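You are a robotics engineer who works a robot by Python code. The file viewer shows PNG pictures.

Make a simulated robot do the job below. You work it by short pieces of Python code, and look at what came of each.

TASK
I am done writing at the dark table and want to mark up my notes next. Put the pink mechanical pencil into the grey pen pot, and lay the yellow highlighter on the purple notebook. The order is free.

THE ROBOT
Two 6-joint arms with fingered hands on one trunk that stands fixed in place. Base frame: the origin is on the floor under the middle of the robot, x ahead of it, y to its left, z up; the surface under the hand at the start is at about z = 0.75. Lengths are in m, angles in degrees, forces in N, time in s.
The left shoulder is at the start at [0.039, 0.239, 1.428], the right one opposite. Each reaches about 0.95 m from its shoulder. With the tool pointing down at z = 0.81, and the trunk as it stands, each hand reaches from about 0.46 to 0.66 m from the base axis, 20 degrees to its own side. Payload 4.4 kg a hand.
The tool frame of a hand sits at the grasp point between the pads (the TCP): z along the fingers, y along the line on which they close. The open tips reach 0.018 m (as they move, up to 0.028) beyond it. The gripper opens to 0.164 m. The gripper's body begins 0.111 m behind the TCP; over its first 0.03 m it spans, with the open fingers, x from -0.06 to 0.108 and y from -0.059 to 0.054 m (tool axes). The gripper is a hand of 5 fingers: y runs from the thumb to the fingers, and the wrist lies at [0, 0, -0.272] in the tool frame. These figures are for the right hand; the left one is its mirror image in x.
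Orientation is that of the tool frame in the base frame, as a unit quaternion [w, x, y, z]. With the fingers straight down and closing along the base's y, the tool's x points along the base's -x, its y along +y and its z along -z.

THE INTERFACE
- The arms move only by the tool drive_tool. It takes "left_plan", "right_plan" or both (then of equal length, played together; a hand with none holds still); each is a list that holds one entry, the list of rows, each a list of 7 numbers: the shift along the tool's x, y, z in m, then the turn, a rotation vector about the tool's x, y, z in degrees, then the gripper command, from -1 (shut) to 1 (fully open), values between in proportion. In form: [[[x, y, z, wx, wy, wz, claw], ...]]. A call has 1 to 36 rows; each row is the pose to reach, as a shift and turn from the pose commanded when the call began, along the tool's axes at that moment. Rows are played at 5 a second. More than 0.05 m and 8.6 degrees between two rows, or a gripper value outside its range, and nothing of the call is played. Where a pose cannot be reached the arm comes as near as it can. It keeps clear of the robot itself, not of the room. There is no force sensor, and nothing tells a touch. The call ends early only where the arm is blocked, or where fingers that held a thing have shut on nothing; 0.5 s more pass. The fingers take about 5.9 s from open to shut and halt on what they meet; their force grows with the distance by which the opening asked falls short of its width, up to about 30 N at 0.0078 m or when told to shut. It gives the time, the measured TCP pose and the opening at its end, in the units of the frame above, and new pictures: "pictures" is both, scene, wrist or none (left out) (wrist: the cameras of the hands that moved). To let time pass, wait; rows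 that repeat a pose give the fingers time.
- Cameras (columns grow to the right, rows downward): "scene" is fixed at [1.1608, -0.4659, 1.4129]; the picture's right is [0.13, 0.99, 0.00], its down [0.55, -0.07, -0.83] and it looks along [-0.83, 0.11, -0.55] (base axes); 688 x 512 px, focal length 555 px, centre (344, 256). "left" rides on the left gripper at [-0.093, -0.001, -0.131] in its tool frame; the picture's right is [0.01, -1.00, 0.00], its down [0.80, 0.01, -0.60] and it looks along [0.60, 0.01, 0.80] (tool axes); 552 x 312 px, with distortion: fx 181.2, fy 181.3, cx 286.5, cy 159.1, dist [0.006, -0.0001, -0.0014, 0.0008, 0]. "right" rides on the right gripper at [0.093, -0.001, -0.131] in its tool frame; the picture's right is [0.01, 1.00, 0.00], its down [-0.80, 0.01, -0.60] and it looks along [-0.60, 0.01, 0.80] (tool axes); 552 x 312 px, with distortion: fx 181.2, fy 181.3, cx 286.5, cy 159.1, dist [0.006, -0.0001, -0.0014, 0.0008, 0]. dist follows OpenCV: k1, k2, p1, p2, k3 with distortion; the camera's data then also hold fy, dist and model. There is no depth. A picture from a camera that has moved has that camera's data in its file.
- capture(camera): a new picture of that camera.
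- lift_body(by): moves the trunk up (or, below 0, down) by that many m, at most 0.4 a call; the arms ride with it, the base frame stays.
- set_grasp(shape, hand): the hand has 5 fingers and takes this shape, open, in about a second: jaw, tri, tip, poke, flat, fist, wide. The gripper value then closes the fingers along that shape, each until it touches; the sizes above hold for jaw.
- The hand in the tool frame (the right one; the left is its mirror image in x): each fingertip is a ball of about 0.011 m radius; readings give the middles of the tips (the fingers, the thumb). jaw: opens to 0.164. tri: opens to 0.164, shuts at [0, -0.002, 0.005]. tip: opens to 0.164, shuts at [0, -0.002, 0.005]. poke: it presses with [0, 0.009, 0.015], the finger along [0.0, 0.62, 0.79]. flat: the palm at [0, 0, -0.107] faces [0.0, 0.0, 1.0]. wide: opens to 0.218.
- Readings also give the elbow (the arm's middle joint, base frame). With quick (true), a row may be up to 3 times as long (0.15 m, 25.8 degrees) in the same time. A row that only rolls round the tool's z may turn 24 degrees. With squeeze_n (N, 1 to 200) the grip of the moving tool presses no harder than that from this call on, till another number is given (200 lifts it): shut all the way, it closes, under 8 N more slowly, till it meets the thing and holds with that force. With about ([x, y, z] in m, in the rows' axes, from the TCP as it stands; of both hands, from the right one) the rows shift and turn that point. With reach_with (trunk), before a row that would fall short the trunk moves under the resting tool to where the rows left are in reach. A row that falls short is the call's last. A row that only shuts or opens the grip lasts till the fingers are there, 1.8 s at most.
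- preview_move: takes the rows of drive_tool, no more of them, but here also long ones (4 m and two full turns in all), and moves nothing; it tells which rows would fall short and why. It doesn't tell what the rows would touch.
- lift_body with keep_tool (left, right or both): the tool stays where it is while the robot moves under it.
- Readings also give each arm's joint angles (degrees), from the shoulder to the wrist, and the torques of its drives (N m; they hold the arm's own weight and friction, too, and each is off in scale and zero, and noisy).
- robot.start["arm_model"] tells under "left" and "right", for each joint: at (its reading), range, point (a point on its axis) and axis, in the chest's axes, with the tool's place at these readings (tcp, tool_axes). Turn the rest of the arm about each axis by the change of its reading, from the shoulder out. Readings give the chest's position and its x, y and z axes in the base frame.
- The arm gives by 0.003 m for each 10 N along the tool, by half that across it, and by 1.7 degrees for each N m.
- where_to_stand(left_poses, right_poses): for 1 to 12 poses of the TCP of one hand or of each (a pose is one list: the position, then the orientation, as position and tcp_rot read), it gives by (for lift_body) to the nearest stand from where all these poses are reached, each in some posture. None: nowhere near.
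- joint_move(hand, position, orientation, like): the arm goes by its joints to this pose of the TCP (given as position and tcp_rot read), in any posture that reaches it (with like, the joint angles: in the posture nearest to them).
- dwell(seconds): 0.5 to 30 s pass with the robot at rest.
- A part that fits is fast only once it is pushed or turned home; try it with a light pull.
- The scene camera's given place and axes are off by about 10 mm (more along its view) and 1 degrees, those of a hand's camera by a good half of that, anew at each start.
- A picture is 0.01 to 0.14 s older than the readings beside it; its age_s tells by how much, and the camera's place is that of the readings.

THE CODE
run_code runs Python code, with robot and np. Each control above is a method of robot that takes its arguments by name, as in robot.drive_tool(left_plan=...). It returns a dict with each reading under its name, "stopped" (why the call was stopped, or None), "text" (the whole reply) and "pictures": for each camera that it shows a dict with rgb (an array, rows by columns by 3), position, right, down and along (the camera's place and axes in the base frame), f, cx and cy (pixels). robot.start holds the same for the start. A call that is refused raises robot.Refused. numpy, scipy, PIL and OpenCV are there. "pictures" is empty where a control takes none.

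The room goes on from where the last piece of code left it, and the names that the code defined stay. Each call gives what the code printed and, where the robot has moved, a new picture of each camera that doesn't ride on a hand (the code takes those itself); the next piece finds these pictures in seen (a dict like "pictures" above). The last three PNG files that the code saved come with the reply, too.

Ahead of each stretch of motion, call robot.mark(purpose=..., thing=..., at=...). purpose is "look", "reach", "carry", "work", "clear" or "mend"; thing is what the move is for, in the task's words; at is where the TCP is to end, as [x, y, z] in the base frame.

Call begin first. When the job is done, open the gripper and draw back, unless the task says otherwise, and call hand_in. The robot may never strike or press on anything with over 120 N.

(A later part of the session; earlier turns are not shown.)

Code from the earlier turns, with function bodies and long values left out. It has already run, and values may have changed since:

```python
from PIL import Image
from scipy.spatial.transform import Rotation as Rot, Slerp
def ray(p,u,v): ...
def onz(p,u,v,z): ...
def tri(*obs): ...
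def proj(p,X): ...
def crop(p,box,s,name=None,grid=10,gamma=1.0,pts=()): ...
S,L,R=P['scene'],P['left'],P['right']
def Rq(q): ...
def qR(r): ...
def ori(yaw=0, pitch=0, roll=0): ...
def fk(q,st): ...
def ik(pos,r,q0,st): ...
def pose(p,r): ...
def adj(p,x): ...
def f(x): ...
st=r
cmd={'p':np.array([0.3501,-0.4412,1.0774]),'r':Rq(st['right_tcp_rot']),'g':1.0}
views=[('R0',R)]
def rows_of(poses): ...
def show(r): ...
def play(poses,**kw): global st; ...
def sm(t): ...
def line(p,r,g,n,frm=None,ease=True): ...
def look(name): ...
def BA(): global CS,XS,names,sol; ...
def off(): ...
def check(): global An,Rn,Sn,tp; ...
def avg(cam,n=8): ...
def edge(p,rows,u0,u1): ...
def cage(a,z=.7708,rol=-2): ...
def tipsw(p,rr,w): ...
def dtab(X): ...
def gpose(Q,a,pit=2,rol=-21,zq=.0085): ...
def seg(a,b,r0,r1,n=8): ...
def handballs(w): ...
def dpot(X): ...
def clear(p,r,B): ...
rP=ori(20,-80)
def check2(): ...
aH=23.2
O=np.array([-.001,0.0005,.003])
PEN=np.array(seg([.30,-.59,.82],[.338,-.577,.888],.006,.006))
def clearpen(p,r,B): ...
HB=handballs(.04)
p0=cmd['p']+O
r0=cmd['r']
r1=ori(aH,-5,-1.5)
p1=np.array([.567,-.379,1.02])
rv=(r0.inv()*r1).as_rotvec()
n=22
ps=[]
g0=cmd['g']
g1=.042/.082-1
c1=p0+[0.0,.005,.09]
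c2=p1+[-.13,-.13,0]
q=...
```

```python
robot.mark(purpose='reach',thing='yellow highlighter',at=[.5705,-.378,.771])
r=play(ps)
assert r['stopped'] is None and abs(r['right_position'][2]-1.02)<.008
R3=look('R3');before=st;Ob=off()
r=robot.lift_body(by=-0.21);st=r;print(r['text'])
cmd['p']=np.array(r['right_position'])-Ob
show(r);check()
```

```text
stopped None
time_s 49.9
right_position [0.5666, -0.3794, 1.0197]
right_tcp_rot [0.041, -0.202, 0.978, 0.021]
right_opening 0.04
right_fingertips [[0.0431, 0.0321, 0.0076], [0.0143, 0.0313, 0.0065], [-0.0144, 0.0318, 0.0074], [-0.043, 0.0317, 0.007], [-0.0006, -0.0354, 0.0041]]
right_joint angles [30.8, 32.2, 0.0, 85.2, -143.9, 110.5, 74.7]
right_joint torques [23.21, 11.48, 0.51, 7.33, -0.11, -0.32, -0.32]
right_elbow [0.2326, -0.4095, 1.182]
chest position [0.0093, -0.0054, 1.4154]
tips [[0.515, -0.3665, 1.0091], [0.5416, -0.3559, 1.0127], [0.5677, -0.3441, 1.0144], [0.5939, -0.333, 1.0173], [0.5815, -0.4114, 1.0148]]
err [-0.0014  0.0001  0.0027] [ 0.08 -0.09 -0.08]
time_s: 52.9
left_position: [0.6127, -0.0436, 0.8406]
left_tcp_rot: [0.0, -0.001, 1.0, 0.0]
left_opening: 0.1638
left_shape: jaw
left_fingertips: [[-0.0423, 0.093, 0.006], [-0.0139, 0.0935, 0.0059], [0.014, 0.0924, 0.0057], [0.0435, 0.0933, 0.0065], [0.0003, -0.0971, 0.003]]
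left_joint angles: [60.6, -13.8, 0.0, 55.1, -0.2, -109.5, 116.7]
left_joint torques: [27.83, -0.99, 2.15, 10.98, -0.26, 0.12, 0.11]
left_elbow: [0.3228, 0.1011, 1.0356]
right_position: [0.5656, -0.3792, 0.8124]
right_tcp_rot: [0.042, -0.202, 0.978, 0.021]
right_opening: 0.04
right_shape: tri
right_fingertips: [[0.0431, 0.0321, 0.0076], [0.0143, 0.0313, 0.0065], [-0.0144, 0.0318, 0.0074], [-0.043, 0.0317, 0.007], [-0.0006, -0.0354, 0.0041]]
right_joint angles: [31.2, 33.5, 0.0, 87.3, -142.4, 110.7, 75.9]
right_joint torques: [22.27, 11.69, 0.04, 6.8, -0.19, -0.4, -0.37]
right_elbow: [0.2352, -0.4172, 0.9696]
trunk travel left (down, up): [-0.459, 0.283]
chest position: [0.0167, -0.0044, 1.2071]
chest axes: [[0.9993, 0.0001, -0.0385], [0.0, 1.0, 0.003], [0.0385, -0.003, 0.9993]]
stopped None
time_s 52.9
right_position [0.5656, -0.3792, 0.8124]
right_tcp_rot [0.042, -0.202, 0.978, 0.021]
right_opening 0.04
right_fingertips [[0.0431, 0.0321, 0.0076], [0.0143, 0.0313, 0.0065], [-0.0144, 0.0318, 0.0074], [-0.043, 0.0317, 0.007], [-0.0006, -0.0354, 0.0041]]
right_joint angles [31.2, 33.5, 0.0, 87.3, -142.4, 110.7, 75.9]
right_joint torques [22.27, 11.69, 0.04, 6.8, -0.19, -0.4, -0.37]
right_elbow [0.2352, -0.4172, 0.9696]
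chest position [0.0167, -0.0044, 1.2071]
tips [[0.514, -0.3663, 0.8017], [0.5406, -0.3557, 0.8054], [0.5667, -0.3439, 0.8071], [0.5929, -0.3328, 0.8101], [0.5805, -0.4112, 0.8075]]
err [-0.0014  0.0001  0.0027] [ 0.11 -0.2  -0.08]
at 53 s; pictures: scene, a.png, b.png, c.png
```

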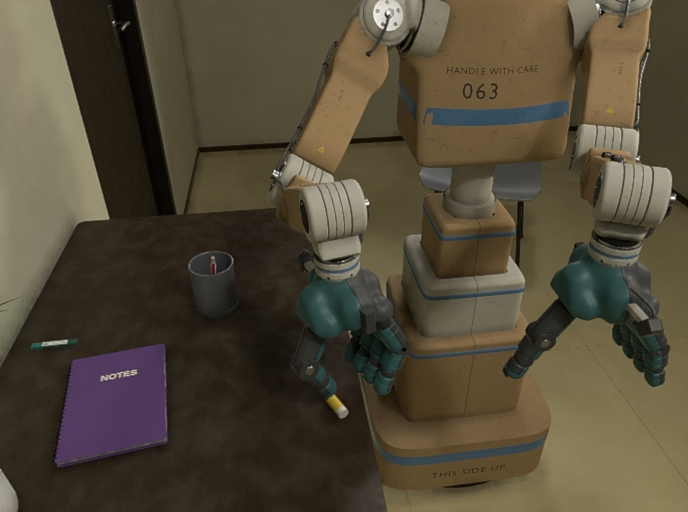

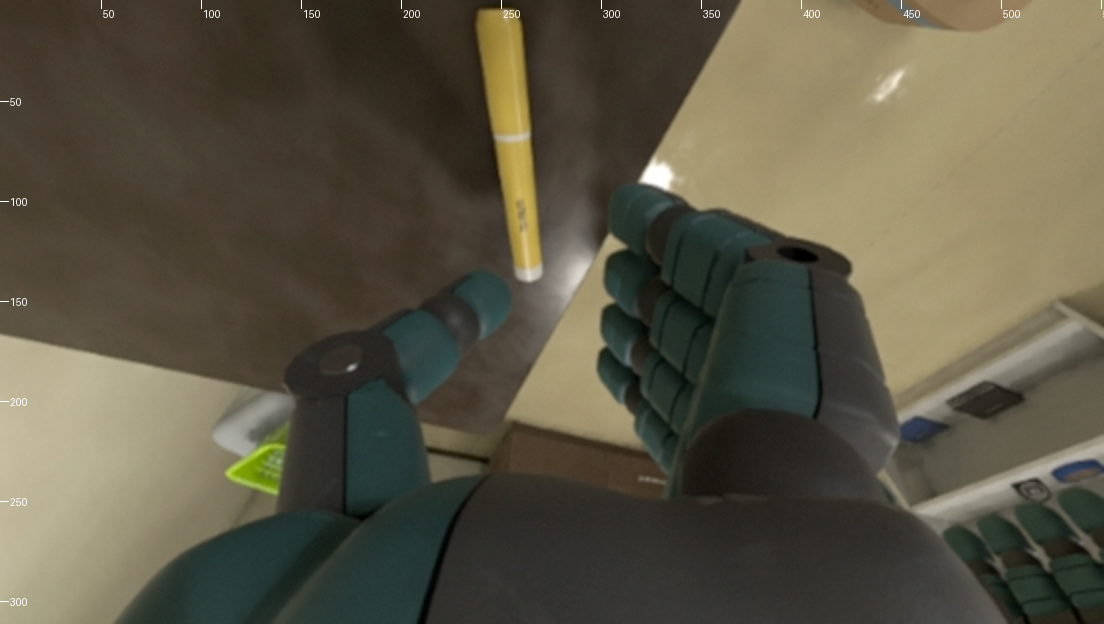

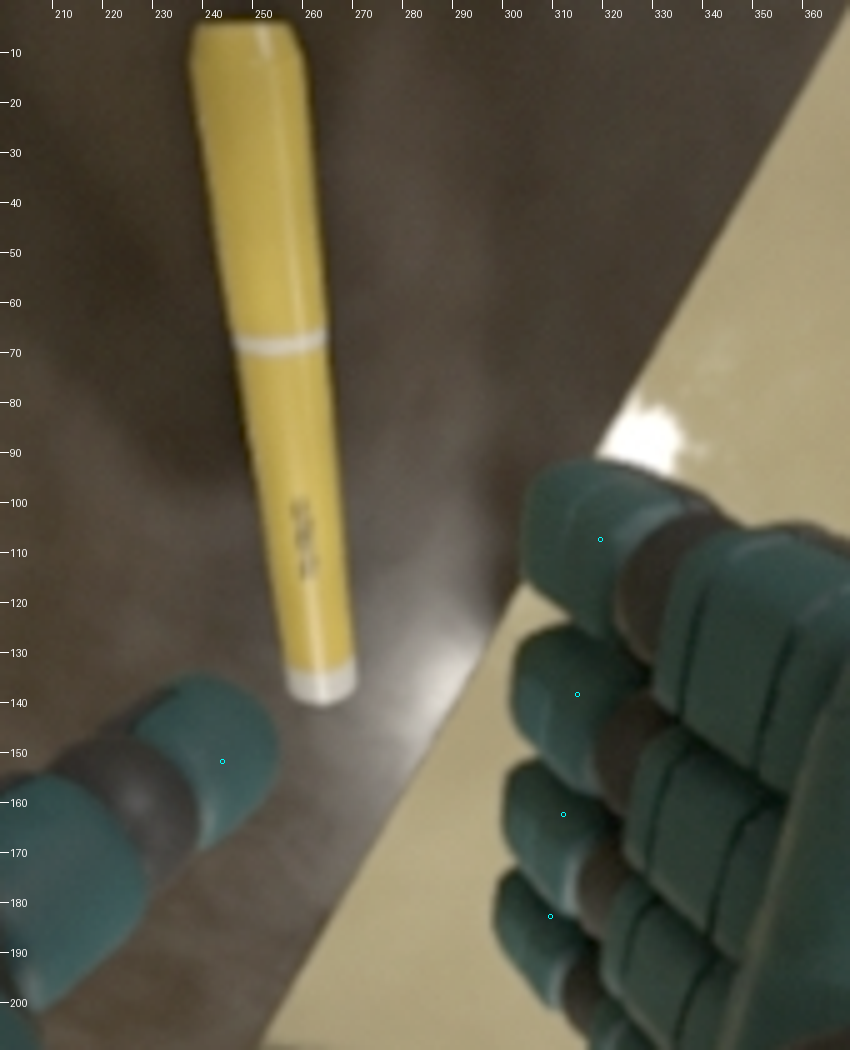

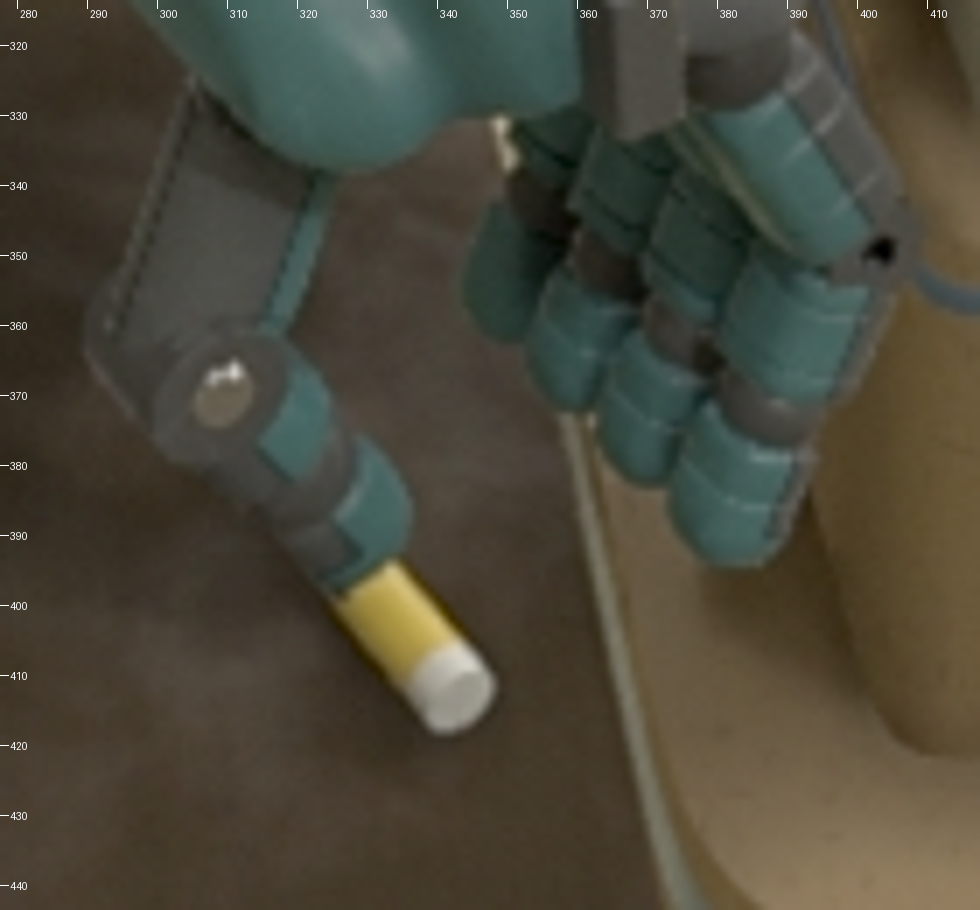

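```python
hc=onz(An,248.3,4.5,.758);he=onz(An,263.8,138,.758);hr=onz(An,255.7,67.5,.758);hes=onz(CS['S'],343,413,.758)
print(hc,hr,he,hes,np.linalg.norm(he-hc),np.degrees(np.arctan2(*(he-hc)[1::-1])))
print('dia',np.linalg.norm(onz(An,246,68,.758)-onz(An,265.5,67,.758)),'tri',tri((An,263.8,138),(CS['S'],343,413)))
print('edge',onz(An,319,90,.749),onz(An,260,195,.749))
A3=adj(R3,sol[6:12])
crop(R3,(0,0,552,312),2,'a.png',grid=50,gamma=.8,pts=[proj(A3,x) for x in (hc,he,XS['hc'],XS['he'])])
S3=robot.capture(camera='scene')['pictures']['scene']
Image.fromarray((S3['rgb']//2+S['rgb']//2)).resize((1376,1024)).save('b.png')
```

```text
[ 0.4795 -0.4436  0.758 ] [ 0.5198 -0.4248  0.758 ] [ 0.5925 -0.3911  0.758 ] [ 0.5902 -0.3912  0.758 ] 0.12461622248769669 24.94242906633944
dia 0.018308945262559363 tri (array([ 0.5915, -0.3913,  0.7594]), [0.0, 0.0])
edge [ 0.5163 -0.3566  0.749 ] [ 0.7157 -0.3552  0.749 ]
at 53 s; pictures: a.png, b.png
```

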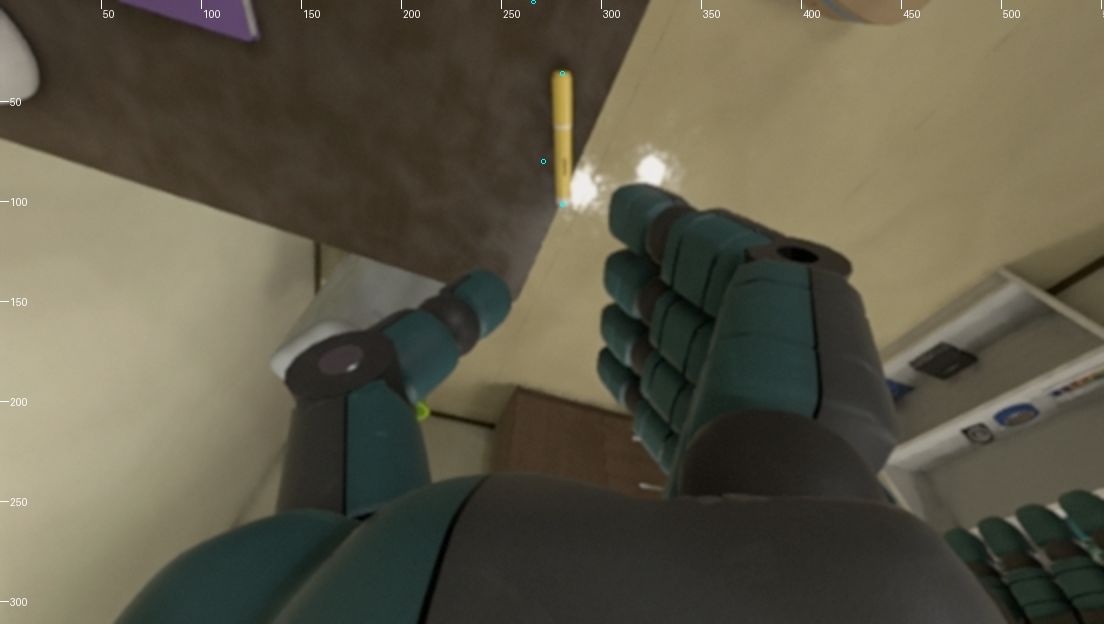

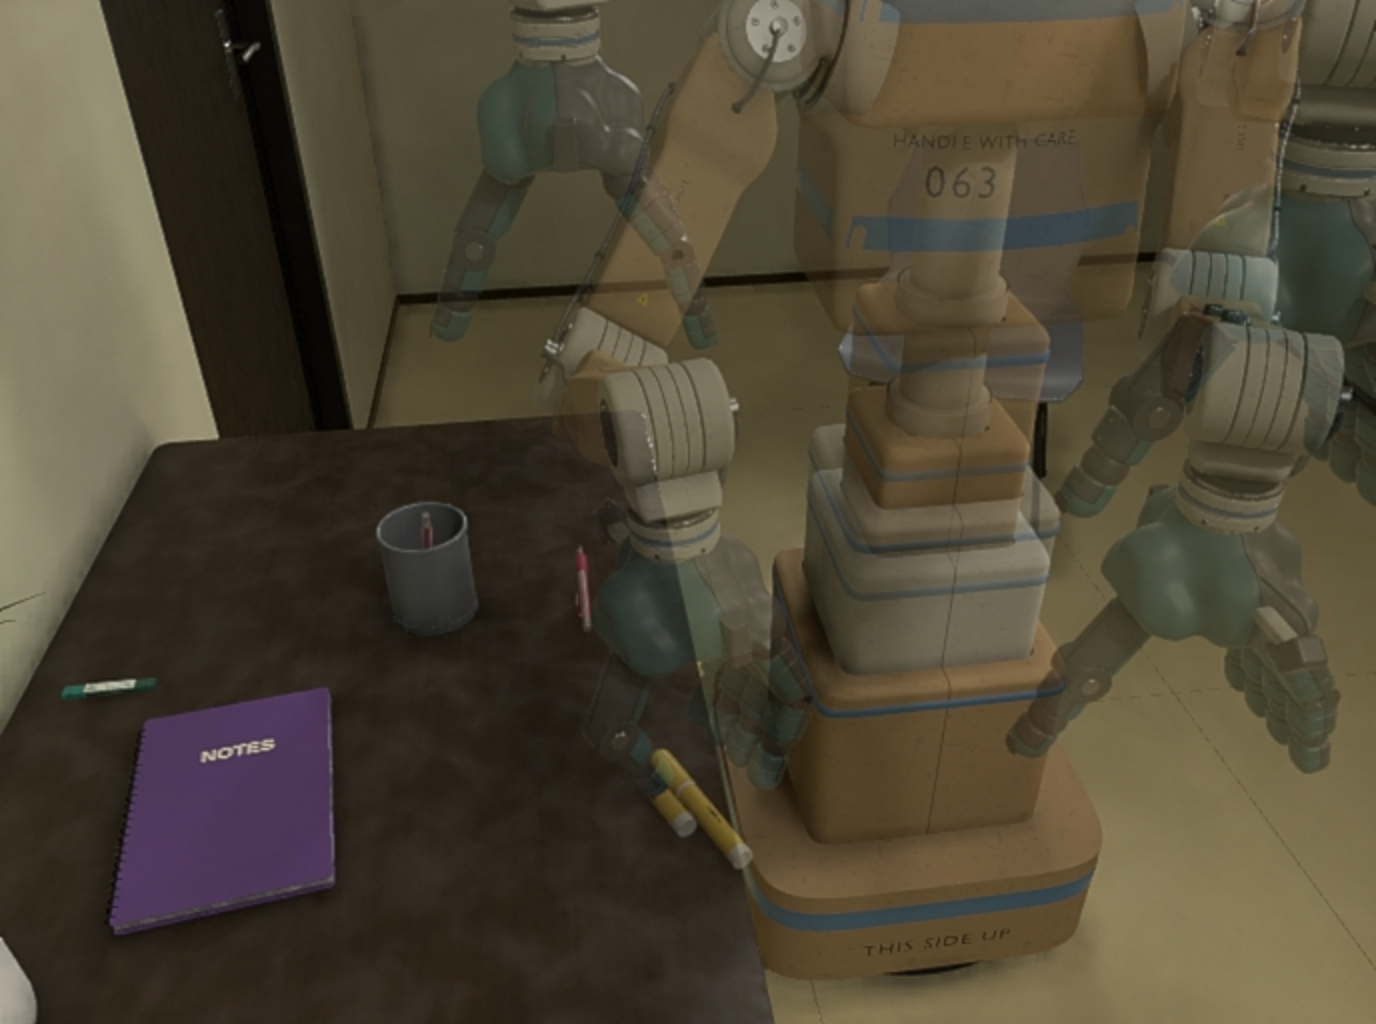

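```python
aH=24.9;HL=(hc+he)/2-[.0005,0,0];nrm=np.array([-np.sin(np.radians(aH)),np.cos(np.radians(aH)),0])
T=HL+.0025*nrm;T[2]=.7725
robot.mark(purpose='reach',thing='yellow highlighter',at=list(map(float,T)))
O=off();p0=cmd['p'].copy();p1=T-O;ps=[];n=9;g0=cmd['g']
for i,(p,rr,_) in enumerate(line(p1,ori(aH,0,-1),g0,n)):
    t=(i+1)/n;p=p0+(p1-p0)*sm(min(1,t*1.4));p[2]=p0[2]+(p1[2]-p0[2])*sm(t)**1.3
    ps.append((p,rr,g0+(.033/.082-1-g0)*np.clip((t-.6)/.4,0,1)))
print(robot.preview_move(right_plan=[rows_of(ps+[(np.array([.52,-.55,.81])-O,ori(20,-3,0),-1),(np.array([.495,-.73,.79])-O,ori(15,-2,1),-1),(np.array([.495,-.73,.78])-O,ori(15,-2,1),-1)])])['text'])
r=play(ps);check()
```

```text
every row is in reach
right fingertips at the last pose, as now bent (base frame): [[0.446, -0.71, 0.769], [0.474, -0.703, 0.77], [0.501, -0.696, 0.771], [0.529, -0.688, 0.772], [0.505, -0.765, 0.775]]
stopped None
time_s 55.2
right_position [0.5341, -0.4143, 0.7704]
right_tcp_rot [-0.001, -0.214, 0.977, 0.008]
right_opening 0.0356
right_fingertips [[0.0426, 0.0292, 0.0074], [0.0138, 0.029, 0.0068], [-0.0152, 0.0292, 0.0067], [-0.0429, 0.029, 0.0071], [0.0007, -0.0309, 0.003]]
right_joint angles [27.4, 34.5, 0.0, 84.7, -144.3, 109.7, 70.8]
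right_joint torques [21.53, 13.66, 0.41, 7.61, -0.12, -0.12, -0.24]
right_elbow [0.2125, -0.4284, 0.9603]
chest position [0.0167, -0.0047, 1.207]
tips [[0.4832, -0.4055, 0.7634], [0.5094, -0.3936, 0.764], [0.5357, -0.3813, 0.7642], [0.5609, -0.3699, 0.7638], [0.5464, -0.4426, 0.7669]]
err [-0.0017  0.0009  0.0006] [ 0.08 -0.09  0.19]
at 55 s; pictures: scene, a.png, b.png, c.png
```

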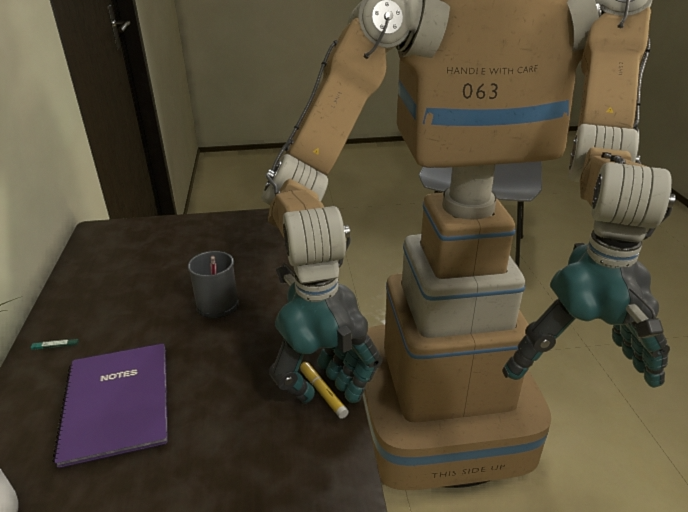

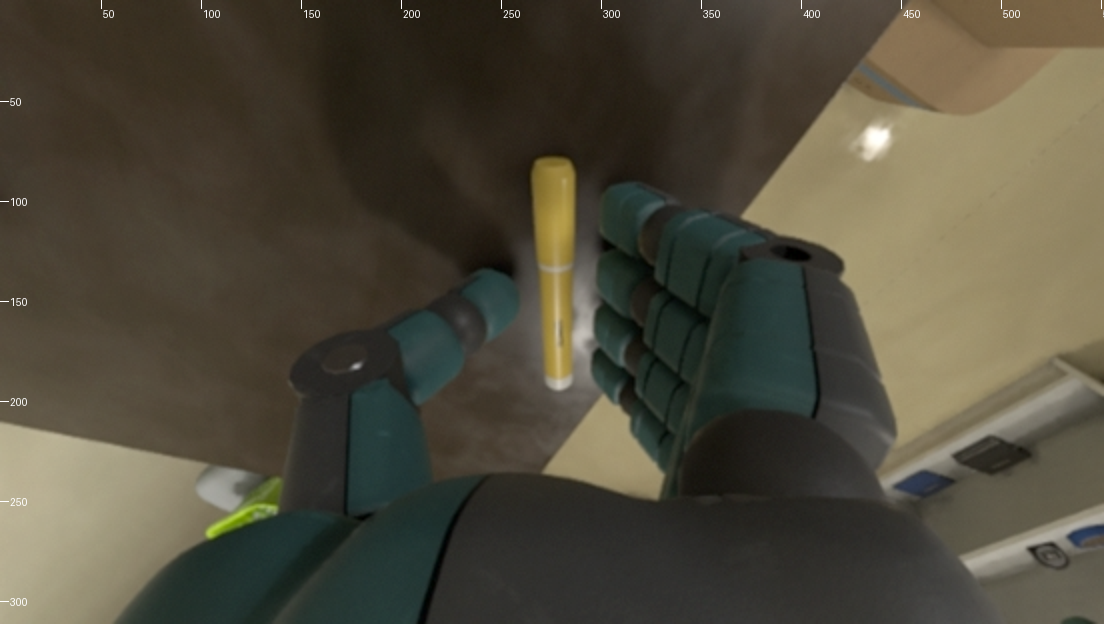

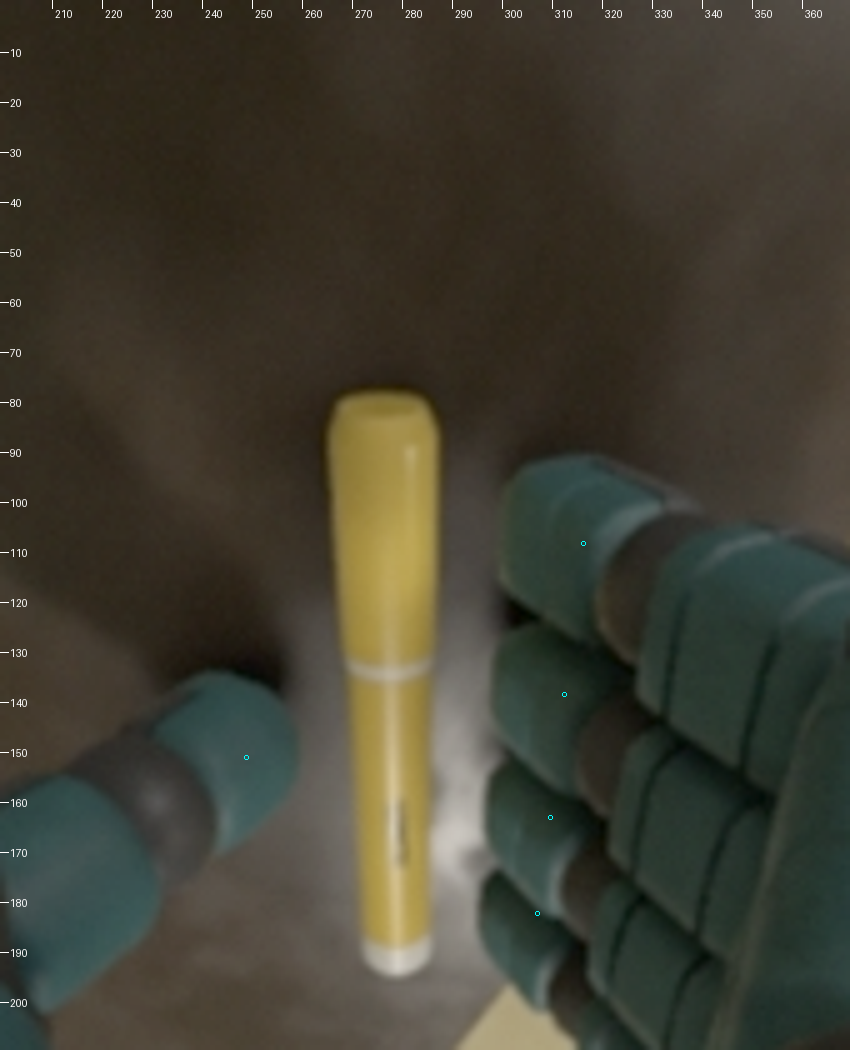

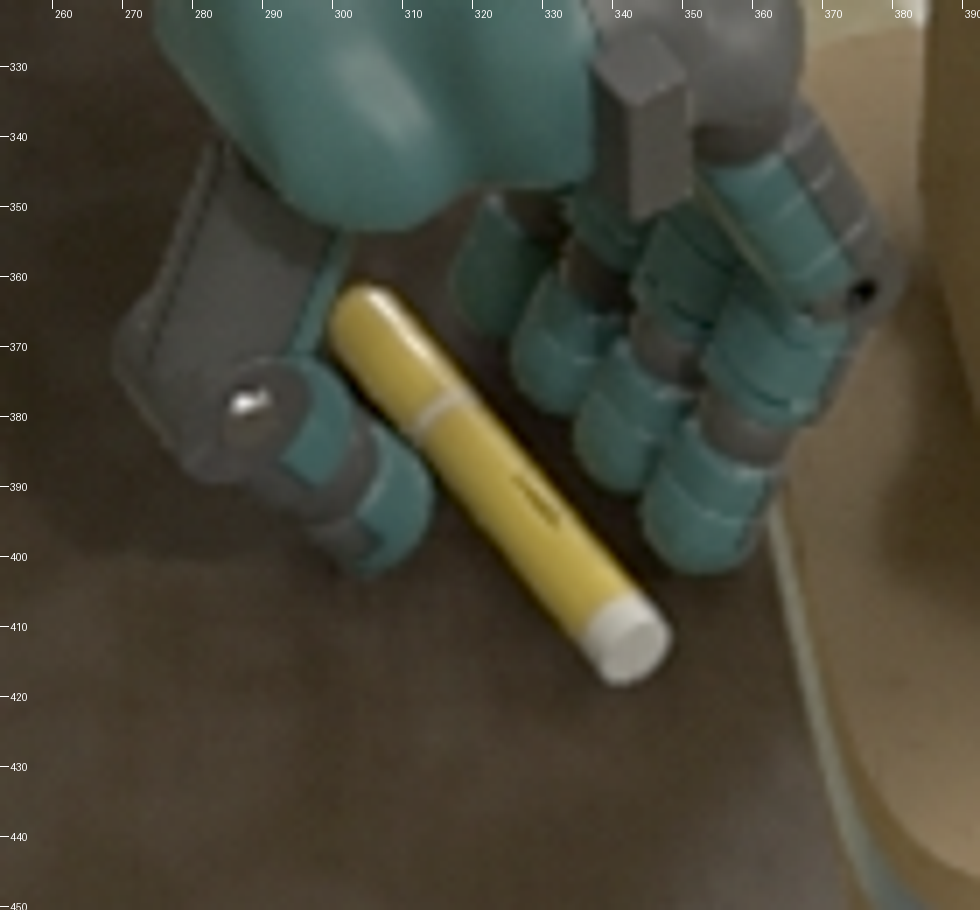

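```python
r=play([(cmd['p'],cmd['r'],-1.0)],squeeze_n=6);check();grasp=st
```

```text
stopped None
time_s 57.0
right_position [0.5342, -0.4146, 0.7708]
right_tcp_rot [-0.001, -0.214, 0.977, 0.008]
right_opening 0.0091
right_fingertips [[0.043, 0.0139, 0.0067], [0.0146, 0.0143, 0.0074], [-0.0136, 0.0145, 0.0074], [-0.0435, 0.0141, 0.0067], [0.0005, -0.021, 0.0033]]
right_joint angles [27.4, 34.5, 0.0, 84.7, -144.3, 109.8, 70.8]
right_joint torques [21.05, 12.15, -0.08, 7.27, -0.06, 0.0, -0.3]
right_elbow [0.2125, -0.4284, 0.9603]
chest position [0.0166, -0.0047, 1.207]
tips [[0.4893, -0.4198, 0.7643], [0.5149, -0.4076, 0.7636], [0.5405, -0.3956, 0.7637], [0.5678, -0.3835, 0.7644], [0.5425, -0.4338, 0.7672]]
err [-0.0016  0.0006  0.001 ] [ 0.08 -0.09  0.19]
at 57 s; pictures: scene, a.png, b.png, c.png
```

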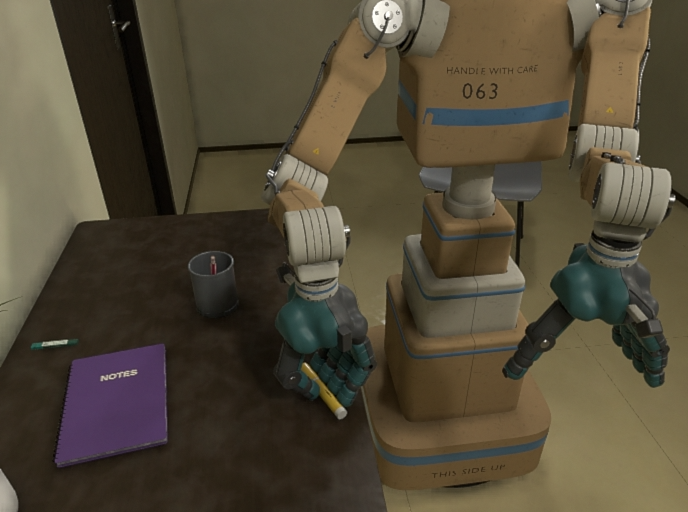

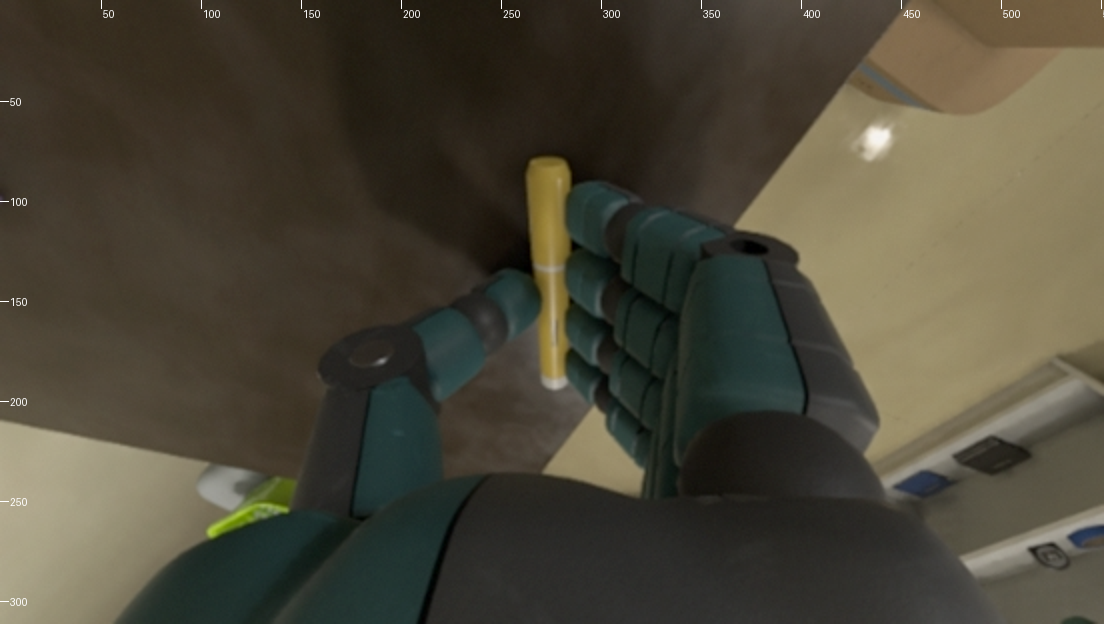

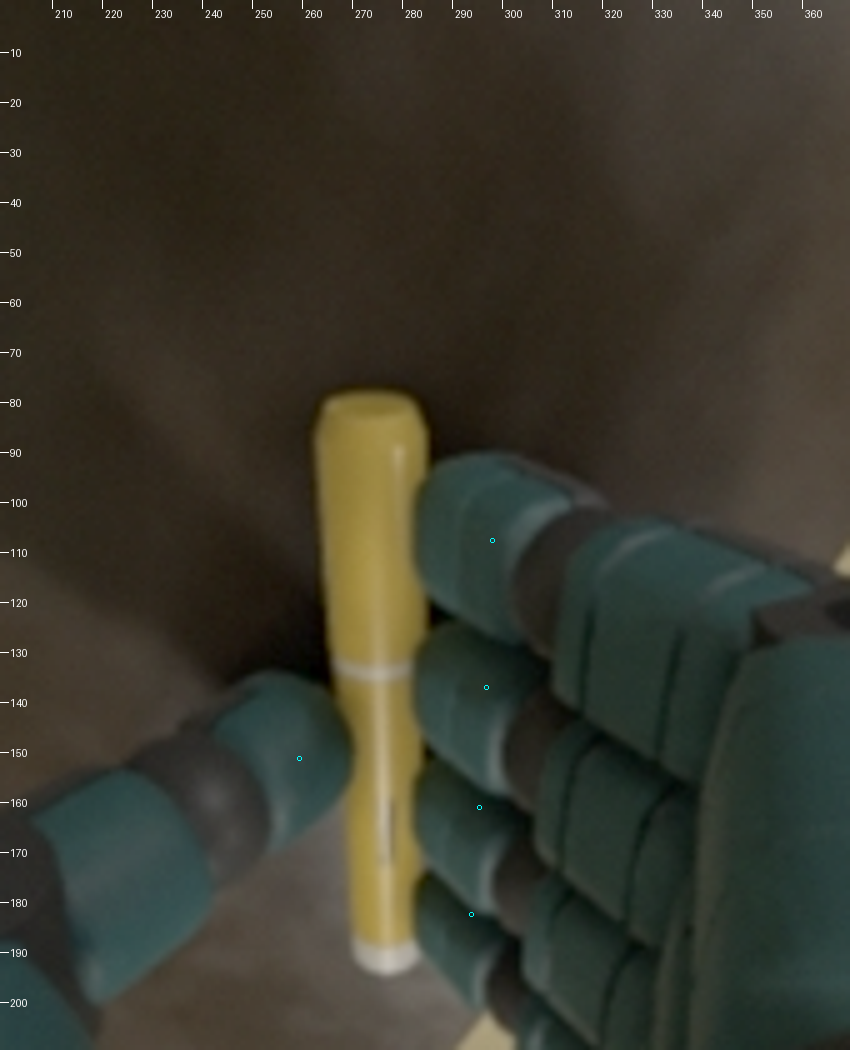

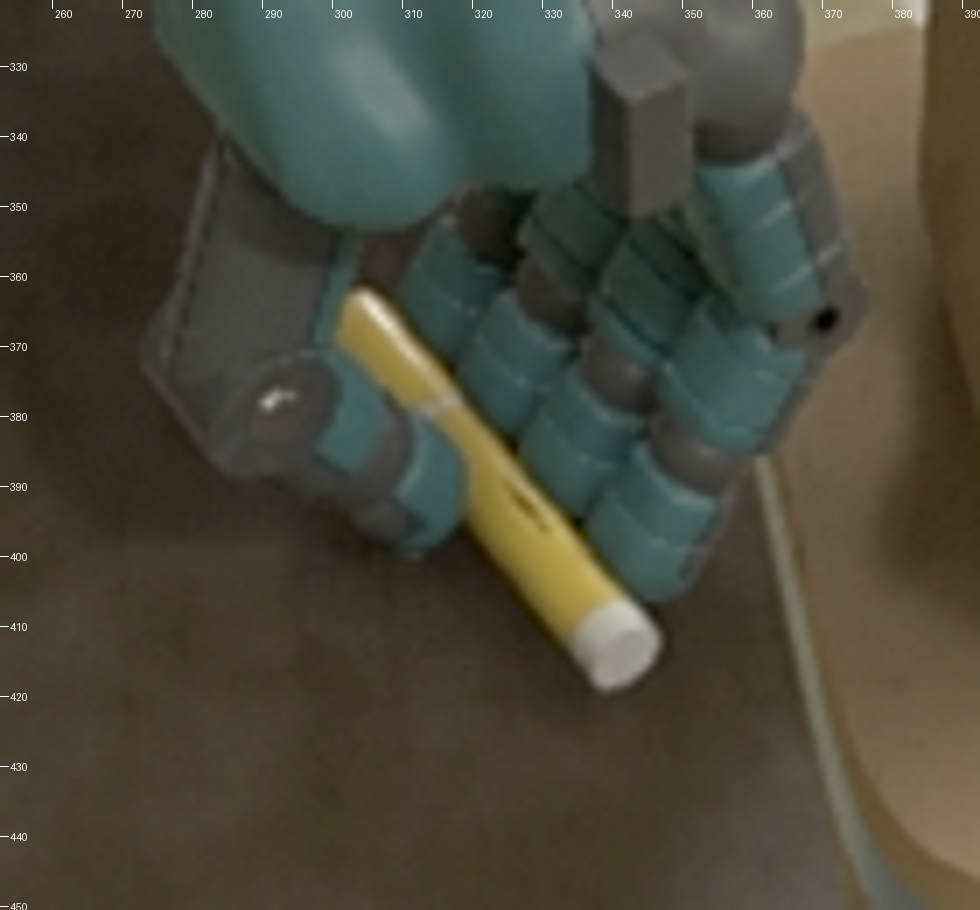

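```python
O=np.array([-.0016,.0006,.0008])
for tg in ([.51,-.737],[.503,-.732],[.495,-.728]):
    o=ori(12,0,-.5);print(tg,ik(tg+[.781],o,[38,56,0,29,-135,84,39],st),robot.preview_move(right_plan=[rows_of([(np.array([.52,-.55,.81])-O,ori(20,-2,0),-1),(np.array(tg+[.781])-O,o,-1)])])['text'][:90])
robot.mark(purpose='carry',thing='yellow highlighter',at=[.495,-.728,.781])
r=play(line(cmd['p']+[0,-.004,.018],ori(aH,-1,-1),-1,4));check()
```

```text
[0.51, -0.737] (array([  52.1732,   55.4864,    0.    ,   10.026 , -141.5433,   79.1812,   34.2042]), np.float64(0.014251799464281779)) right hand would fall short: row 2 (row 2: the arm is stretched; short by 0.025 m and 1.0 
[0.503, -0.732] (array([  51.977 ,   55.5531,    0.    ,   10.0268, -141.3438,   79.8602,   34.0637]), np.float64(0.008100747520735953)) right hand would fall short: row 2 (row 2: the arm is stretched; short by 0.014 m and 1.0 
[0.495, -0.728] (array([  51.683 ,   55.7161,    0.    ,   10.0253, -141.0487,   80.5265,   33.8069]), np.float64(0.002009630370652633)) every row is in reach
right fingertips at the last pose, as now bent (base frame): [[0.451
stopped stopped in row 4 (right hand): the held thing left the tool; the commanded pose is now the measured one
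time_s 58.6
right_position [0.5351, -0.42, 0.7886]
right_tcp_rot [0.007, -0.214, 0.977, 0.011]
right_opening 0.0001
right_fingertips [[0.043, 0.0083, 0.0069], [0.0132, 0.008, 0.0068], [-0.0143, 0.0078, 0.0065], [-0.0424, 0.0072, 0.0072], [-0.0003, -0.0135, 0.0032]]
right_joint angles [27.6, 36.7, 0.0, 86.4, -141.3, 110.5, 71.8]
right_joint torques [21.78, 12.83, 0.19, 6.61, -0.26, -0.09, -0.3]
right_elbow [0.2101, -0.4367, 0.9685]
chest position [0.0167, -0.0048, 1.207]
tips [[0.4926, -0.4303, 0.7811], [0.5198, -0.4181, 0.7817], [0.5449, -0.4068, 0.7825], [0.5707, -0.3956, 0.7823], [0.541, -0.4321, 0.7852]]
err [-0.0007 -0.0008  0.0008] [-0.06 -0.06  0.2 ]
time_s: 58.6
left_position: [0.6123, -0.0443, 0.8399]
left_tcp_rot: [-0.001, -0.001, 1.0, 0.0]
left_opening: 0.1638
left_shape: jaw
left_fingertips: [[-0.0423, 0.093, 0.006], [-0.0139, 0.0935, 0.0059], [0.014, 0.0924, 0.0057], [0.0435, 0.0933, 0.0065], [0.0003, -0.0971, 0.003]]
left_joint angles: [60.6, -13.8, 0.0, 54.8, -0.1, -109.4, 116.6]
left_joint torques: [27.19, 0.79, 2.02, 11.4, -0.27, 0.06, 0.13]
left_elbow: [0.3202, 0.1016, 1.0409]
right_position: [0.5351, -0.42, 0.7886]
right_tcp_rot: [0.007, -0.214, 0.977, 0.011]
right_opening: 0.0001
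right_shape: tri
right_fingertips: [[0.043, 0.0083, 0.0069], [0.0132, 0.008, 0.0068], [-0.0143, 0.0078, 0.0065], [-0.0424, 0.0072, 0.0072], [-0.0003, -0.0135, 0.0032]]
right_joint angles: [27.6, 36.7, 0.0, 86.4, -141.3, 110.5, 71.8]
right_joint torques: [21.78, 12.83, 0.19, 6.61, -0.26, -0.09, -0.3]
right_elbow: [0.2101, -0.4367, 0.9685]
right joints allow a turn about the tool's z of: [100.0, -240.0]
trunk travel left (down, up): [-0.459, 0.283]
chest position: [0.0167, -0.0048, 1.207]
chest axes: [[0.9993, 0.0001, -0.0386], [0.0, 1.0, 0.0033], [0.0386, -0.0033, 0.9992]]
stopped in row 4 (right hand): the held thing left the tool; the commanded pose is now the measured one
at 59 s; pictures: scene, a.png, b.png, c.png
```

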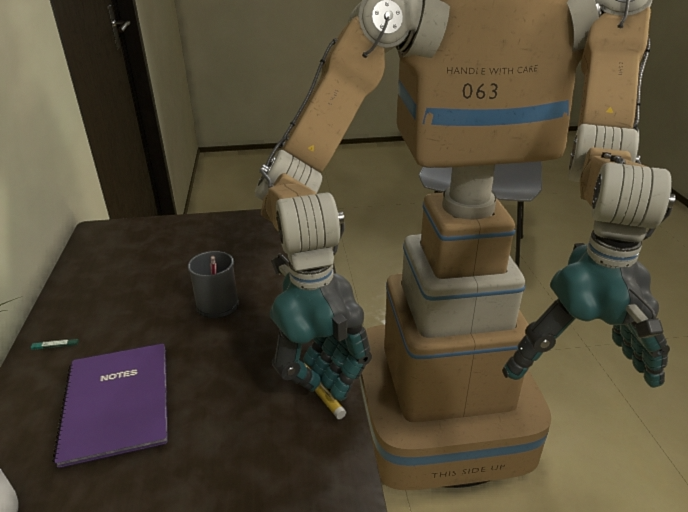

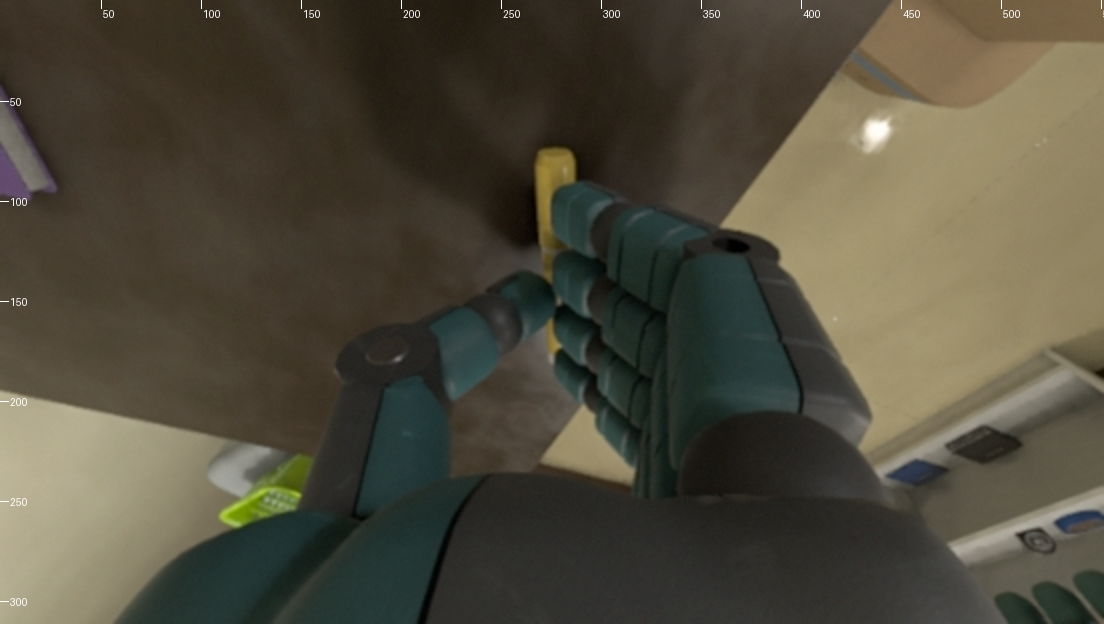

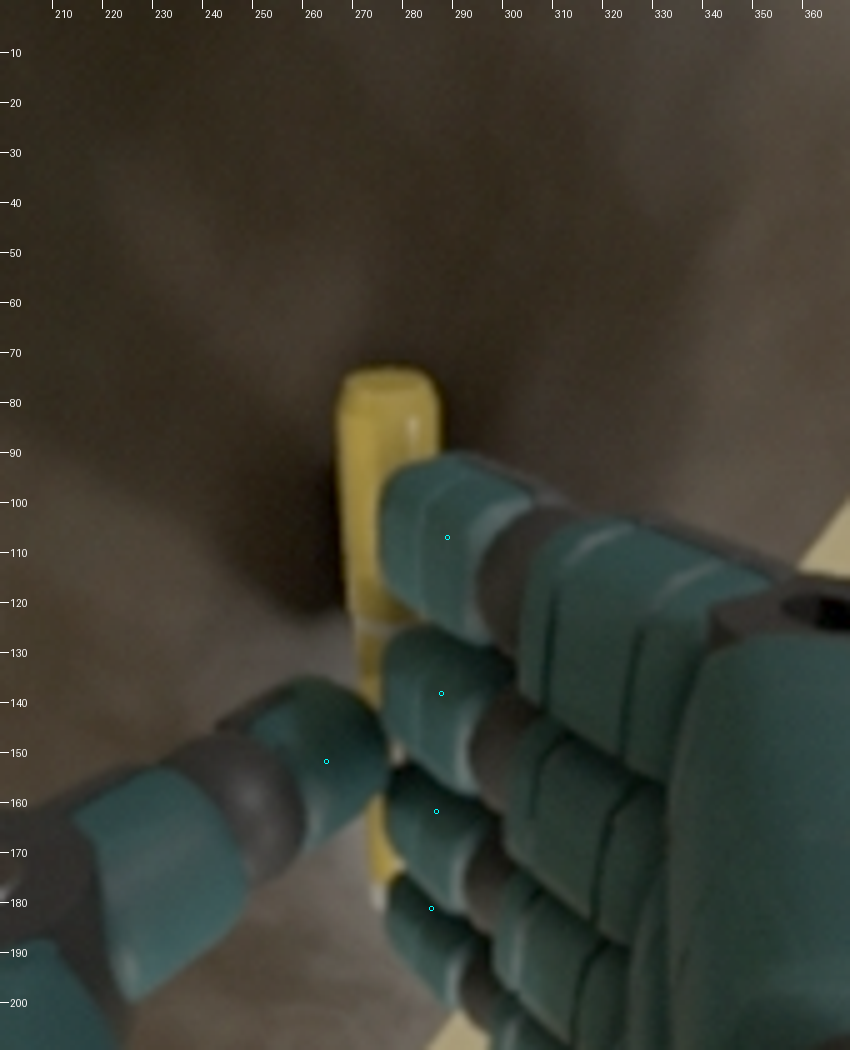

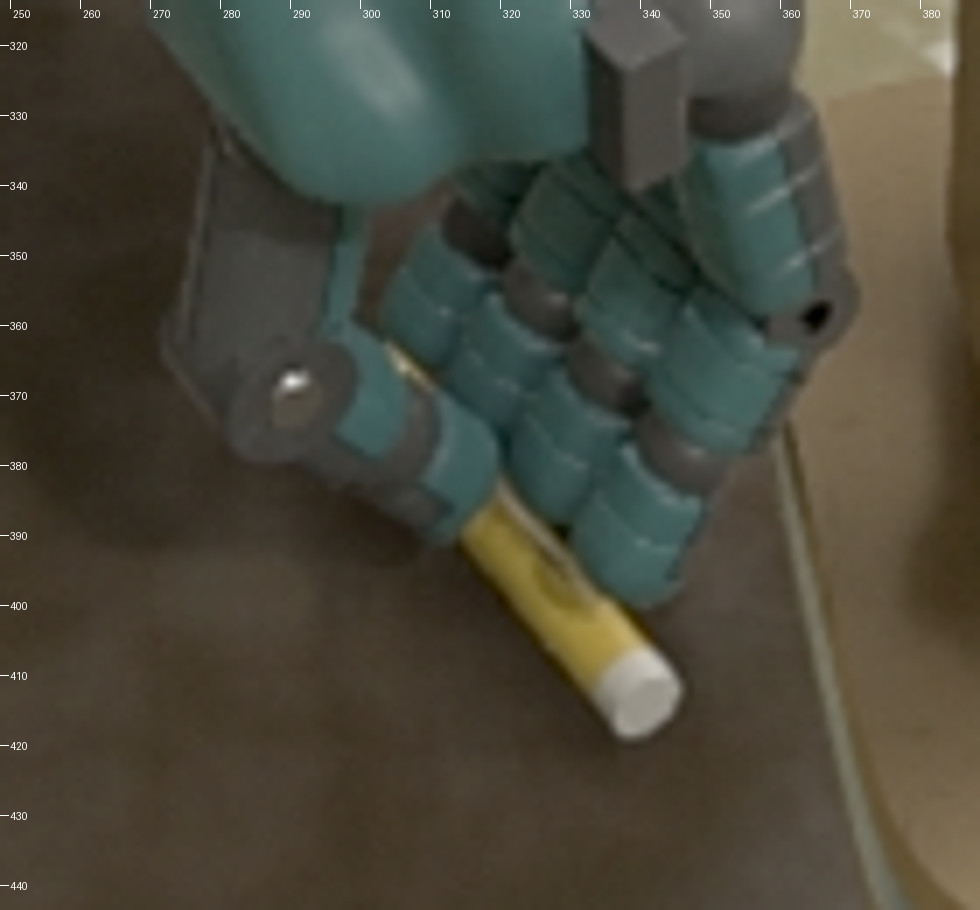

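```python
cmd['p']=np.array(st['right_position']);cmd['r']=Rq(st['right_tcp_rot'])
hc=onz(An,277.5,75.5,.759);hes=onz(CS['S'],339.8,414,.759);hr=onz(An,278.5,123.5,.759)
print(hc,hr,hes,np.linalg.norm(hes-hc),np.degrees(np.arctan2(*(hes-hc)[1::-1])))
for i,(n_,v) in enumerate(views):print(i,n_,v['position'].round(3))
V=[adj(v,sol[6:12]) for _,v in views]
k=[i for i,v in enumerate(V) if v['along'][2]>0][0]
o,dd=ray(CS['S'],22,297)
cand=[o+dd*t for t in np.arange(.4,.95,.05)];print(np.array(cand).round(3))
crop(V[k],(0,0,276,312),3,'a.png',grid=50,gamma=.8,pts=[proj(V[k],c) for c in cand])
crop(V[0],(0,100,276,312),4,'b.png',grid=50,gamma=.8,pts=[proj(V[0],c) for c in cand])
print([proj(V[k],c).round() for c in cand]);print([proj(V[0],c).round() for c in cand])
```

```text
[ 0.4797 -0.4473  0.759 ] [ 0.5206 -0.4277  0.759 ] [ 0.5923 -0.3964  0.759 ] 0.12362227681107618 24.306662953854765
0 R0 [ 0.256 -0.443  1.208]
1 R1 [ 0.217 -0.454  1.003]
2 R2 [ 0.214 -0.462  0.908]
3 Rn [ 0.212 -0.464  0.901]
4 Rn [ 0.144 -0.451  0.9  ]
5 Rn [ 0.142 -0.459  0.9  ]
6 Rn [ 0.142 -0.459  0.913]
7 Rn [ 0.174 -0.467  0.9  ]
8 Rn [ 0.181 -0.469  0.9  ]
9 Rn [ 0.232 -0.432  0.898]
10 Rn [ 0.232 -0.432  0.886]
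11 Rn [ 0.232 -0.432  0.886]
12 Rn [ 0.214 -0.483  0.922]
13 Rn [ 0.173 -0.637  0.913]
14 Rn [ 0.161 -0.642  0.835]
15 Rn [ 0.161 -0.642  0.86 ]
16 R3 [ 0.472 -0.424  1.141]
17 Rn [ 0.472 -0.424  0.933]
18 Rn [ 0.451 -0.457  0.901]
19 Rn [ 0.451 -0.457  0.901]
20 Rn [ 0.45  -0.462  0.917]
[[ 0.859 -0.626  1.21 ]
 [ 0.821 -0.646  1.184]
 [ 0.784 -0.666  1.157]
 [ 0.747 -0.687  1.131]
 [ 0.709 -0.707  1.105]
 [ 0.672 -0.727  1.079]
 [ 0.634 -0.748  1.052]
 [ 0.597 -0.768  1.026]
 [ 0.56  -0.788  1.   ]
 [ 0.522 -0.808  0.974]
 [ 0.485 -0.829  0.947]]
[array([228., 150.]), array([222., 148.]), array([215., 146.]), array([207., 143.]), array([198., 140.]), array([186., 137.]), array([172., 132.]), array([154., 127.]), array([130., 119.]), array([ 98., 109.]), array([52., 95.])]
[array([189., 395.]), array([179., 373.]), array([168., 351.]), array([158., 329.]), array([148., 307.]), array([138., 284.]), array([127., 262.]), array([117., 239.]), array([106., 216.]), array([ 95., 192.]), array([ 84., 169.])]
at 59 s; pictures: a.png, b.png
```

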